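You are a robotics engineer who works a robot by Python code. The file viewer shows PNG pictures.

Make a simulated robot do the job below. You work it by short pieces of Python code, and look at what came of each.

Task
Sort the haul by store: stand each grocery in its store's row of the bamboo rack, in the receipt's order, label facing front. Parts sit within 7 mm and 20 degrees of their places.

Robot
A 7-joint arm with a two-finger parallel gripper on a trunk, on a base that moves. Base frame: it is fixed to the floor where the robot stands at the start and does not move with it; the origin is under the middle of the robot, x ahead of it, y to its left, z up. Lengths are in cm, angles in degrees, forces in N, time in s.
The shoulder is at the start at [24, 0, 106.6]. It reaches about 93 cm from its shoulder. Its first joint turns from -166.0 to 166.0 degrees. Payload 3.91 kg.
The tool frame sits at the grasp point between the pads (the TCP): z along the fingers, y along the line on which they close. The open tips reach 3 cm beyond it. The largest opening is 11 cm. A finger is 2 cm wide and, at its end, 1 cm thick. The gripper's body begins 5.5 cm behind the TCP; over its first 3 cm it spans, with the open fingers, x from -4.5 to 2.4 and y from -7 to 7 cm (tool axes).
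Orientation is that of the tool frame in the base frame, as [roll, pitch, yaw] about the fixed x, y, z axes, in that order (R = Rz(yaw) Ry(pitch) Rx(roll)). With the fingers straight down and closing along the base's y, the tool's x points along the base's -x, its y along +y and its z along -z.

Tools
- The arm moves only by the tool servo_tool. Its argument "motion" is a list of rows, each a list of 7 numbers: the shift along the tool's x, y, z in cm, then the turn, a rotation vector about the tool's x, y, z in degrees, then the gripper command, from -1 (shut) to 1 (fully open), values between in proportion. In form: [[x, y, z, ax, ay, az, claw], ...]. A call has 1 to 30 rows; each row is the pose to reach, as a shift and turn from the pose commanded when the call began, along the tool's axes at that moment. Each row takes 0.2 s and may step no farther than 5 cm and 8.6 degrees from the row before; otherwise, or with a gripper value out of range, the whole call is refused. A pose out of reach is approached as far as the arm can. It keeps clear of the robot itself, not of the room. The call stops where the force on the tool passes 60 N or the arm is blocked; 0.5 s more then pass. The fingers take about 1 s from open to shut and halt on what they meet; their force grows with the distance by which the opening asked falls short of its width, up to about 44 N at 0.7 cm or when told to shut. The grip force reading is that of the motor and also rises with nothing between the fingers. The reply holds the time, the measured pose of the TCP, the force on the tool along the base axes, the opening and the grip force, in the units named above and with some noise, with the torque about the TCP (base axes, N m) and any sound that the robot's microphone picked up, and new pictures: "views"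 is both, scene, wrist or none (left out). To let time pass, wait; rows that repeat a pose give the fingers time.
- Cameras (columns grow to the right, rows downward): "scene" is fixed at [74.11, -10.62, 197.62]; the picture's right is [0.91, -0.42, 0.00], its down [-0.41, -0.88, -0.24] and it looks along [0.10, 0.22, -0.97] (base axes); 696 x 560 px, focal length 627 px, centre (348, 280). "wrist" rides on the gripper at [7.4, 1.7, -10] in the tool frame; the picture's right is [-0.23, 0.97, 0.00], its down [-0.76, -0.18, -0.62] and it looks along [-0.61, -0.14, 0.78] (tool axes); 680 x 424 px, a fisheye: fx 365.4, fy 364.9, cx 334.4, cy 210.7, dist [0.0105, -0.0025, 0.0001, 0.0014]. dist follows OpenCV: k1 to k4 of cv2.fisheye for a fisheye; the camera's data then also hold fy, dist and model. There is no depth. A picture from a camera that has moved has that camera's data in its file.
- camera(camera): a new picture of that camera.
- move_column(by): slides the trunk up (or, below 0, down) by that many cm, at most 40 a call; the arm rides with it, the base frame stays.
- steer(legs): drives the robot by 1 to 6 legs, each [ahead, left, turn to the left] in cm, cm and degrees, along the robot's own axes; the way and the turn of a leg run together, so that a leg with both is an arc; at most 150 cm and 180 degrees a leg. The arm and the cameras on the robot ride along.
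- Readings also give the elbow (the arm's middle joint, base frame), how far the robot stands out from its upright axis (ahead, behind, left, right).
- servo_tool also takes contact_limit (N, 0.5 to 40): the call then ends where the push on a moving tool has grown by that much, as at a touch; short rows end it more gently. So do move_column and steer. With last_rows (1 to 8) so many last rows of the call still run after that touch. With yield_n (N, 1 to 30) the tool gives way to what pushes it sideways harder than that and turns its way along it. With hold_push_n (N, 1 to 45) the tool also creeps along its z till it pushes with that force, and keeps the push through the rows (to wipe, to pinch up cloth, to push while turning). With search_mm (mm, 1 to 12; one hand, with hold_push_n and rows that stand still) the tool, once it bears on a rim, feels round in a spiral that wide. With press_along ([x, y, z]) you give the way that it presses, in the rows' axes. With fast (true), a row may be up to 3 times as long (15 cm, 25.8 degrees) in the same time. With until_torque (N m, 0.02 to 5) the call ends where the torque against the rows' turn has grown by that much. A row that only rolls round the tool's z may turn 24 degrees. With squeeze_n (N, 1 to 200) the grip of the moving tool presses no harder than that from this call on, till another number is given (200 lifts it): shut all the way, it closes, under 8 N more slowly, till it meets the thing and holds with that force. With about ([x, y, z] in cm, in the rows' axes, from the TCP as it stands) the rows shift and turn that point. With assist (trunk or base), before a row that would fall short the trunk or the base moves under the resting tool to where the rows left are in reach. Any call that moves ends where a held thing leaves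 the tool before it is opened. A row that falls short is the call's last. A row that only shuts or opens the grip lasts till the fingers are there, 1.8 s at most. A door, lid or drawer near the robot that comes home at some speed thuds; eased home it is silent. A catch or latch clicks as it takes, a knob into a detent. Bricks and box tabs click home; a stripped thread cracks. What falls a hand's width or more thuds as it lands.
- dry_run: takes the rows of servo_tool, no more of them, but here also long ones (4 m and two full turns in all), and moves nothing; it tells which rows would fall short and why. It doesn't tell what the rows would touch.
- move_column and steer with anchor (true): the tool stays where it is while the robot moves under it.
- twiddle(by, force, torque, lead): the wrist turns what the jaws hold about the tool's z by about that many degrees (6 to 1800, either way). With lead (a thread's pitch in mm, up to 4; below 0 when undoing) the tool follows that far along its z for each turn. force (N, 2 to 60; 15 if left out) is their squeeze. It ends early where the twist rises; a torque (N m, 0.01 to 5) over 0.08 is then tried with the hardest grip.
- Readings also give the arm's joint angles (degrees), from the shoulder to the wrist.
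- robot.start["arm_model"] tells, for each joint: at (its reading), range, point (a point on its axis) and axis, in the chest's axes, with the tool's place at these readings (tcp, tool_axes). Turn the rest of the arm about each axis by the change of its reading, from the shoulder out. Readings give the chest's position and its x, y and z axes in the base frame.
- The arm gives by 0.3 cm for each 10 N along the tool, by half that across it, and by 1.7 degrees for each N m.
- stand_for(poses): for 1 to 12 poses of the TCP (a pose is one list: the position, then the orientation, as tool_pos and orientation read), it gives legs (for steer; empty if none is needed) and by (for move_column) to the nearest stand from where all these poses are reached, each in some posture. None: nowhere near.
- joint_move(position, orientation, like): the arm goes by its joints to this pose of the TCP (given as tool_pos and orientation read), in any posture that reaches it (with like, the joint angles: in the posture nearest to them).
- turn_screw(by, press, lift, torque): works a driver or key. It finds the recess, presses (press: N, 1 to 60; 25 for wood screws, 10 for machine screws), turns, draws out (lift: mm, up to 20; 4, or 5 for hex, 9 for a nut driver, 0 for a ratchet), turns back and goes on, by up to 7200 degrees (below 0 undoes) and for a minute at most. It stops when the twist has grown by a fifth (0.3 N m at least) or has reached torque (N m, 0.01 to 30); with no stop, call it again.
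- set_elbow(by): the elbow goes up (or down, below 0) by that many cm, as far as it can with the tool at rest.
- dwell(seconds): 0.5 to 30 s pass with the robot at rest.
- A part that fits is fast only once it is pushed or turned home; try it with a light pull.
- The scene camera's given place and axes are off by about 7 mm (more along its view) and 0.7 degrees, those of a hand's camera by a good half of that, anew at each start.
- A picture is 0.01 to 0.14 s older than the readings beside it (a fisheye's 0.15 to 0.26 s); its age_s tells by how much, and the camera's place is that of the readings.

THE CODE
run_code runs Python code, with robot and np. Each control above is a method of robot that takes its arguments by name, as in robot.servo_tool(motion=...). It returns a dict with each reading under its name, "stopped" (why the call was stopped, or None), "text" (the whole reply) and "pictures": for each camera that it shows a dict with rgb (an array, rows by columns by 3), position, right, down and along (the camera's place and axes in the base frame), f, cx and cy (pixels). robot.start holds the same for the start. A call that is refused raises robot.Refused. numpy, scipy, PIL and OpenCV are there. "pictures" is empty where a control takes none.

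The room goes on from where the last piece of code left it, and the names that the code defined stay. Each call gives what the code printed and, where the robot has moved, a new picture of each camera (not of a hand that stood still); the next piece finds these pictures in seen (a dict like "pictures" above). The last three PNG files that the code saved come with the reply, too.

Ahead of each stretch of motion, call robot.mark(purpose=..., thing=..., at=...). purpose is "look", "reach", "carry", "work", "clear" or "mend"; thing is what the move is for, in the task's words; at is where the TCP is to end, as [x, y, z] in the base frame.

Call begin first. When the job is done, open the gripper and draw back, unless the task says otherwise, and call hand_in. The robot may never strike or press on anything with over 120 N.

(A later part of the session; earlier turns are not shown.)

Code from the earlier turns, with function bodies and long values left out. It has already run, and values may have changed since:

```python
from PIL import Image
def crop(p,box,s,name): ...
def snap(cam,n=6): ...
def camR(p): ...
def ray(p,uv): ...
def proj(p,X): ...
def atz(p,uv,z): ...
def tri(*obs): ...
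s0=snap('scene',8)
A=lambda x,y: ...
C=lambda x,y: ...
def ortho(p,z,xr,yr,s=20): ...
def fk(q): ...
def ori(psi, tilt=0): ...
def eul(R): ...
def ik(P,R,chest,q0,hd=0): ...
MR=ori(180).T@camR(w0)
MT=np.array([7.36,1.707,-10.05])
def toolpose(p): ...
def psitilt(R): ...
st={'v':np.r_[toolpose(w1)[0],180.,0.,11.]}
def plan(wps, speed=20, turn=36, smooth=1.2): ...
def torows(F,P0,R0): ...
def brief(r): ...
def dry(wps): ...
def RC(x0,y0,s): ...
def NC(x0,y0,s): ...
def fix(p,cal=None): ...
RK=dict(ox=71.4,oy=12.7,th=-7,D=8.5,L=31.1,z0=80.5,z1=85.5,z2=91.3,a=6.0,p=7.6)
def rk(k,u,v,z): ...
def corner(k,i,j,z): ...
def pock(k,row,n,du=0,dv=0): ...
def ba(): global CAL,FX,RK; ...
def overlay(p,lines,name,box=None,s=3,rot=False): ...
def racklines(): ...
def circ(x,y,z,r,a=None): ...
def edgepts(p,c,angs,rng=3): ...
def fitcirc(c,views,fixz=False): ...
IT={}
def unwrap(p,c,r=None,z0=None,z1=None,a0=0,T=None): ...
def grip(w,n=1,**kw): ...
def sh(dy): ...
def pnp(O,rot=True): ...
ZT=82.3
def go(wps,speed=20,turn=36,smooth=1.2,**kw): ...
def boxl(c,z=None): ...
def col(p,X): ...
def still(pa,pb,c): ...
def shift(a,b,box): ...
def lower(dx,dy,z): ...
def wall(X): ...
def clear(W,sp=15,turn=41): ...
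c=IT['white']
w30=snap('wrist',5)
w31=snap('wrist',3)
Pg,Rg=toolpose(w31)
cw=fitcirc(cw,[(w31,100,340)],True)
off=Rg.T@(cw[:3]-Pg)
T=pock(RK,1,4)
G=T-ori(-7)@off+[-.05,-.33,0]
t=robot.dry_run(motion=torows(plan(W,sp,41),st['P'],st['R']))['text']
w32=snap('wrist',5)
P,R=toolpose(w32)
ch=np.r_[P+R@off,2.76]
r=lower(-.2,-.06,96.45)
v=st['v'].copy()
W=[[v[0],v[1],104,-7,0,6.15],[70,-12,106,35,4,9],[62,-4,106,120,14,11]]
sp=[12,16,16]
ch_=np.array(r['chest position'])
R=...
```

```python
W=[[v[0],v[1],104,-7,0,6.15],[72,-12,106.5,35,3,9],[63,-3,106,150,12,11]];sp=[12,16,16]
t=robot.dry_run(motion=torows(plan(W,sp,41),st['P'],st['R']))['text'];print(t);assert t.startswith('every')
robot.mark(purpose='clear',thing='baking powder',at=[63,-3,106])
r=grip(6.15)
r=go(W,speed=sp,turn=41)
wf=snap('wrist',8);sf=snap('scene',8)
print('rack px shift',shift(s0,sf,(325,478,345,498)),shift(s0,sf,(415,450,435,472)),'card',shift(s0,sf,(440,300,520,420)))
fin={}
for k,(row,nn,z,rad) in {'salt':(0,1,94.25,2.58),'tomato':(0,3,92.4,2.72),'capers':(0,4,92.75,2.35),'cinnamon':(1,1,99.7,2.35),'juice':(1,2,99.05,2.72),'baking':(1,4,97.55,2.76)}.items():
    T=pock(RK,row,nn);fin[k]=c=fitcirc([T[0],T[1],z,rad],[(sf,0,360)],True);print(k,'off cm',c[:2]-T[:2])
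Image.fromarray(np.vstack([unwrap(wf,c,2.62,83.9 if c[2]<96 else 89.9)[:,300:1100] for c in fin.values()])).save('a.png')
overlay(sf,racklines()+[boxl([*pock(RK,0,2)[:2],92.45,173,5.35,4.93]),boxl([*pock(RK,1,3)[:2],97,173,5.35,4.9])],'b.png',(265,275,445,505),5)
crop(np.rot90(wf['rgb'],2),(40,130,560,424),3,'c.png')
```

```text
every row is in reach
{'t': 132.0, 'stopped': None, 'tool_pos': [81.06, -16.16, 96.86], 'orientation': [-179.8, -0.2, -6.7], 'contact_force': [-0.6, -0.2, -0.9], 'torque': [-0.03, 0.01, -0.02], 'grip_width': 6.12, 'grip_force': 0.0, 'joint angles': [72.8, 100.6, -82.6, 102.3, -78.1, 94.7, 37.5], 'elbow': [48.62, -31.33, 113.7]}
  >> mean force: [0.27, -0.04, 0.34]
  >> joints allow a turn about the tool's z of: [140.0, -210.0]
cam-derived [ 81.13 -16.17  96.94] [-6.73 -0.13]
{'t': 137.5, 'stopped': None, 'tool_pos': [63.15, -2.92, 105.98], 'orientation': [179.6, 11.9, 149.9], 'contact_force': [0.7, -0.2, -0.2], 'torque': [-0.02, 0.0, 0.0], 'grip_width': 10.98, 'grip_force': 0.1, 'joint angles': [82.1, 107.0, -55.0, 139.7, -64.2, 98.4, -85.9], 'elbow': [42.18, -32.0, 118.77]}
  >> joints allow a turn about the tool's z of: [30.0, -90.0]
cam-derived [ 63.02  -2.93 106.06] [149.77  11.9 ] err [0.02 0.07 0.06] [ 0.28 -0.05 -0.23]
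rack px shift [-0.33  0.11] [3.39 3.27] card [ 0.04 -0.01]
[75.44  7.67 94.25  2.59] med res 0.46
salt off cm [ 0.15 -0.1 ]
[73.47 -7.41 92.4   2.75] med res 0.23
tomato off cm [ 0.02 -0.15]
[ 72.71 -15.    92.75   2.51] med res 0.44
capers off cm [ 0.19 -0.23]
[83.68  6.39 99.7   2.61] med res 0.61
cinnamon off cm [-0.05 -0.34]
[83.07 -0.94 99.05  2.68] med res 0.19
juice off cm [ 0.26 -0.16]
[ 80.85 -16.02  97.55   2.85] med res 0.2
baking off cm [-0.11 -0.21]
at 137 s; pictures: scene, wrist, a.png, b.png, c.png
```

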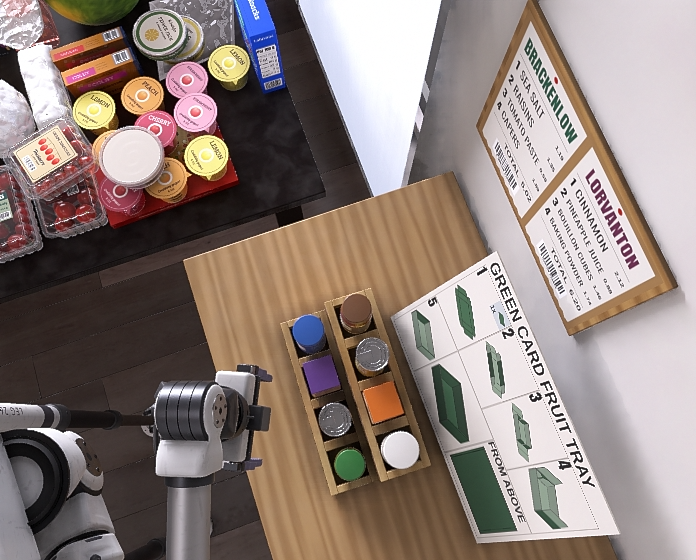

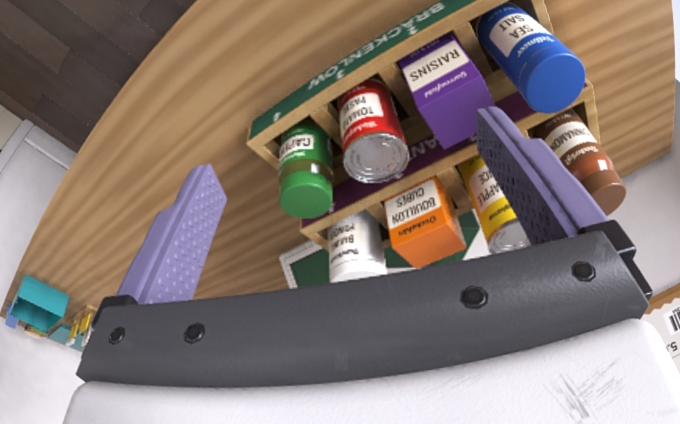

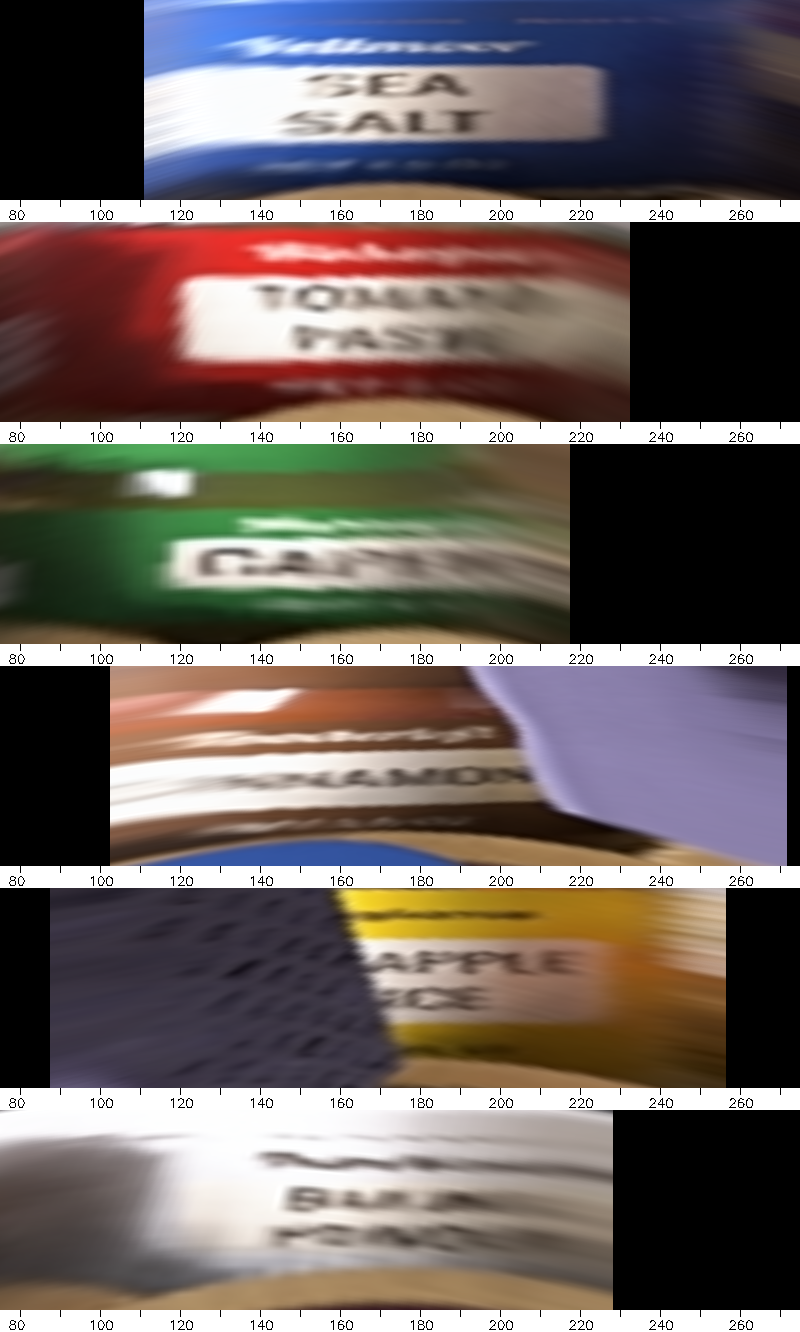

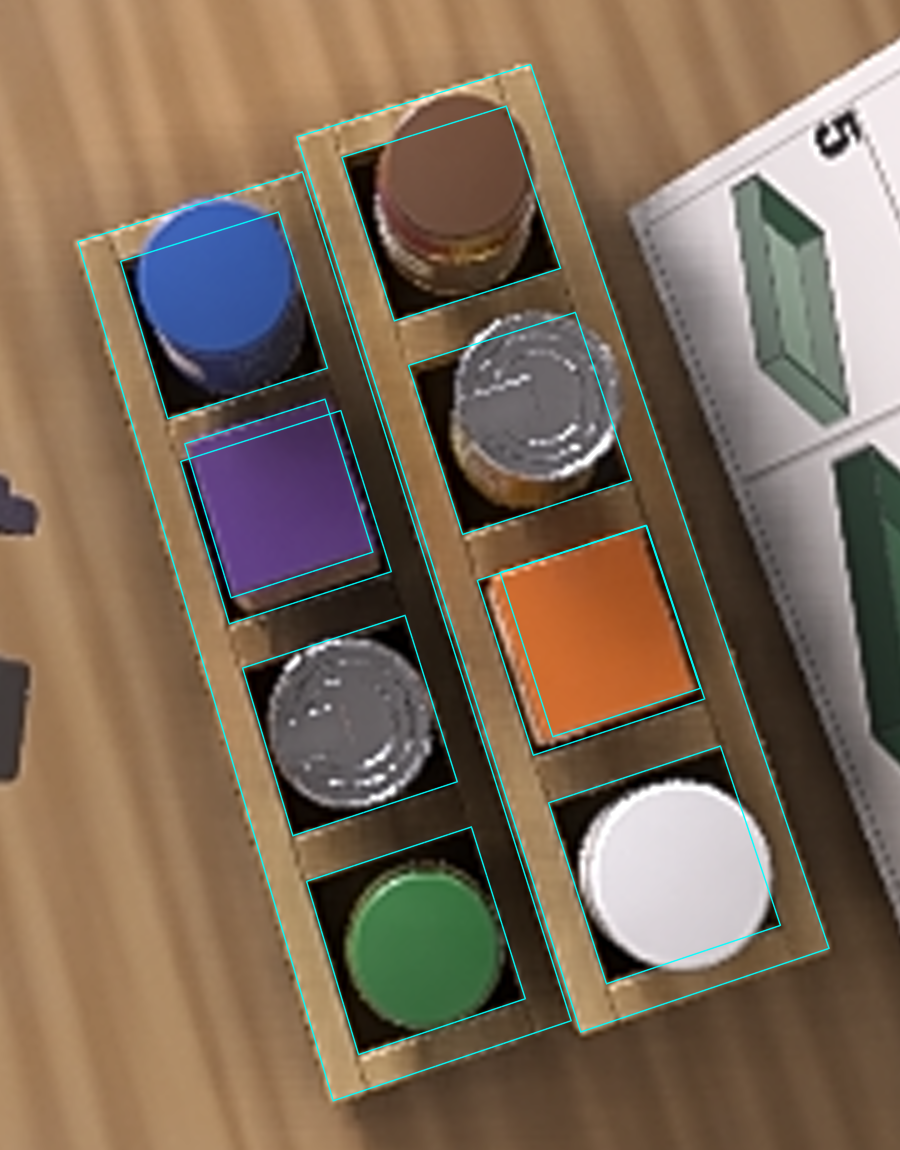

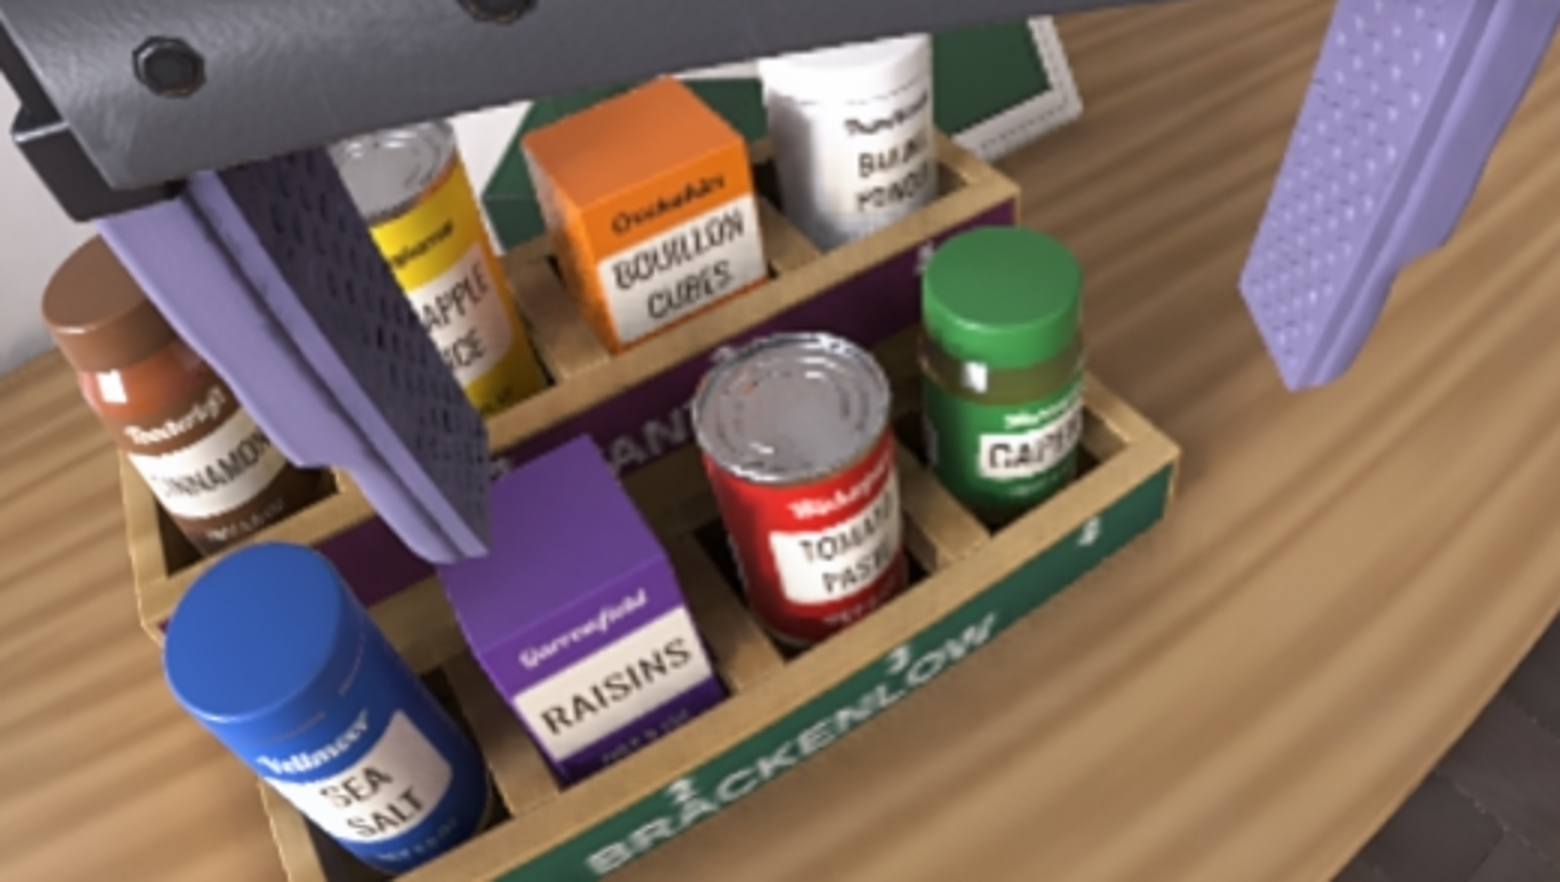

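Request:
hand_in()

```text
Handed in.
```

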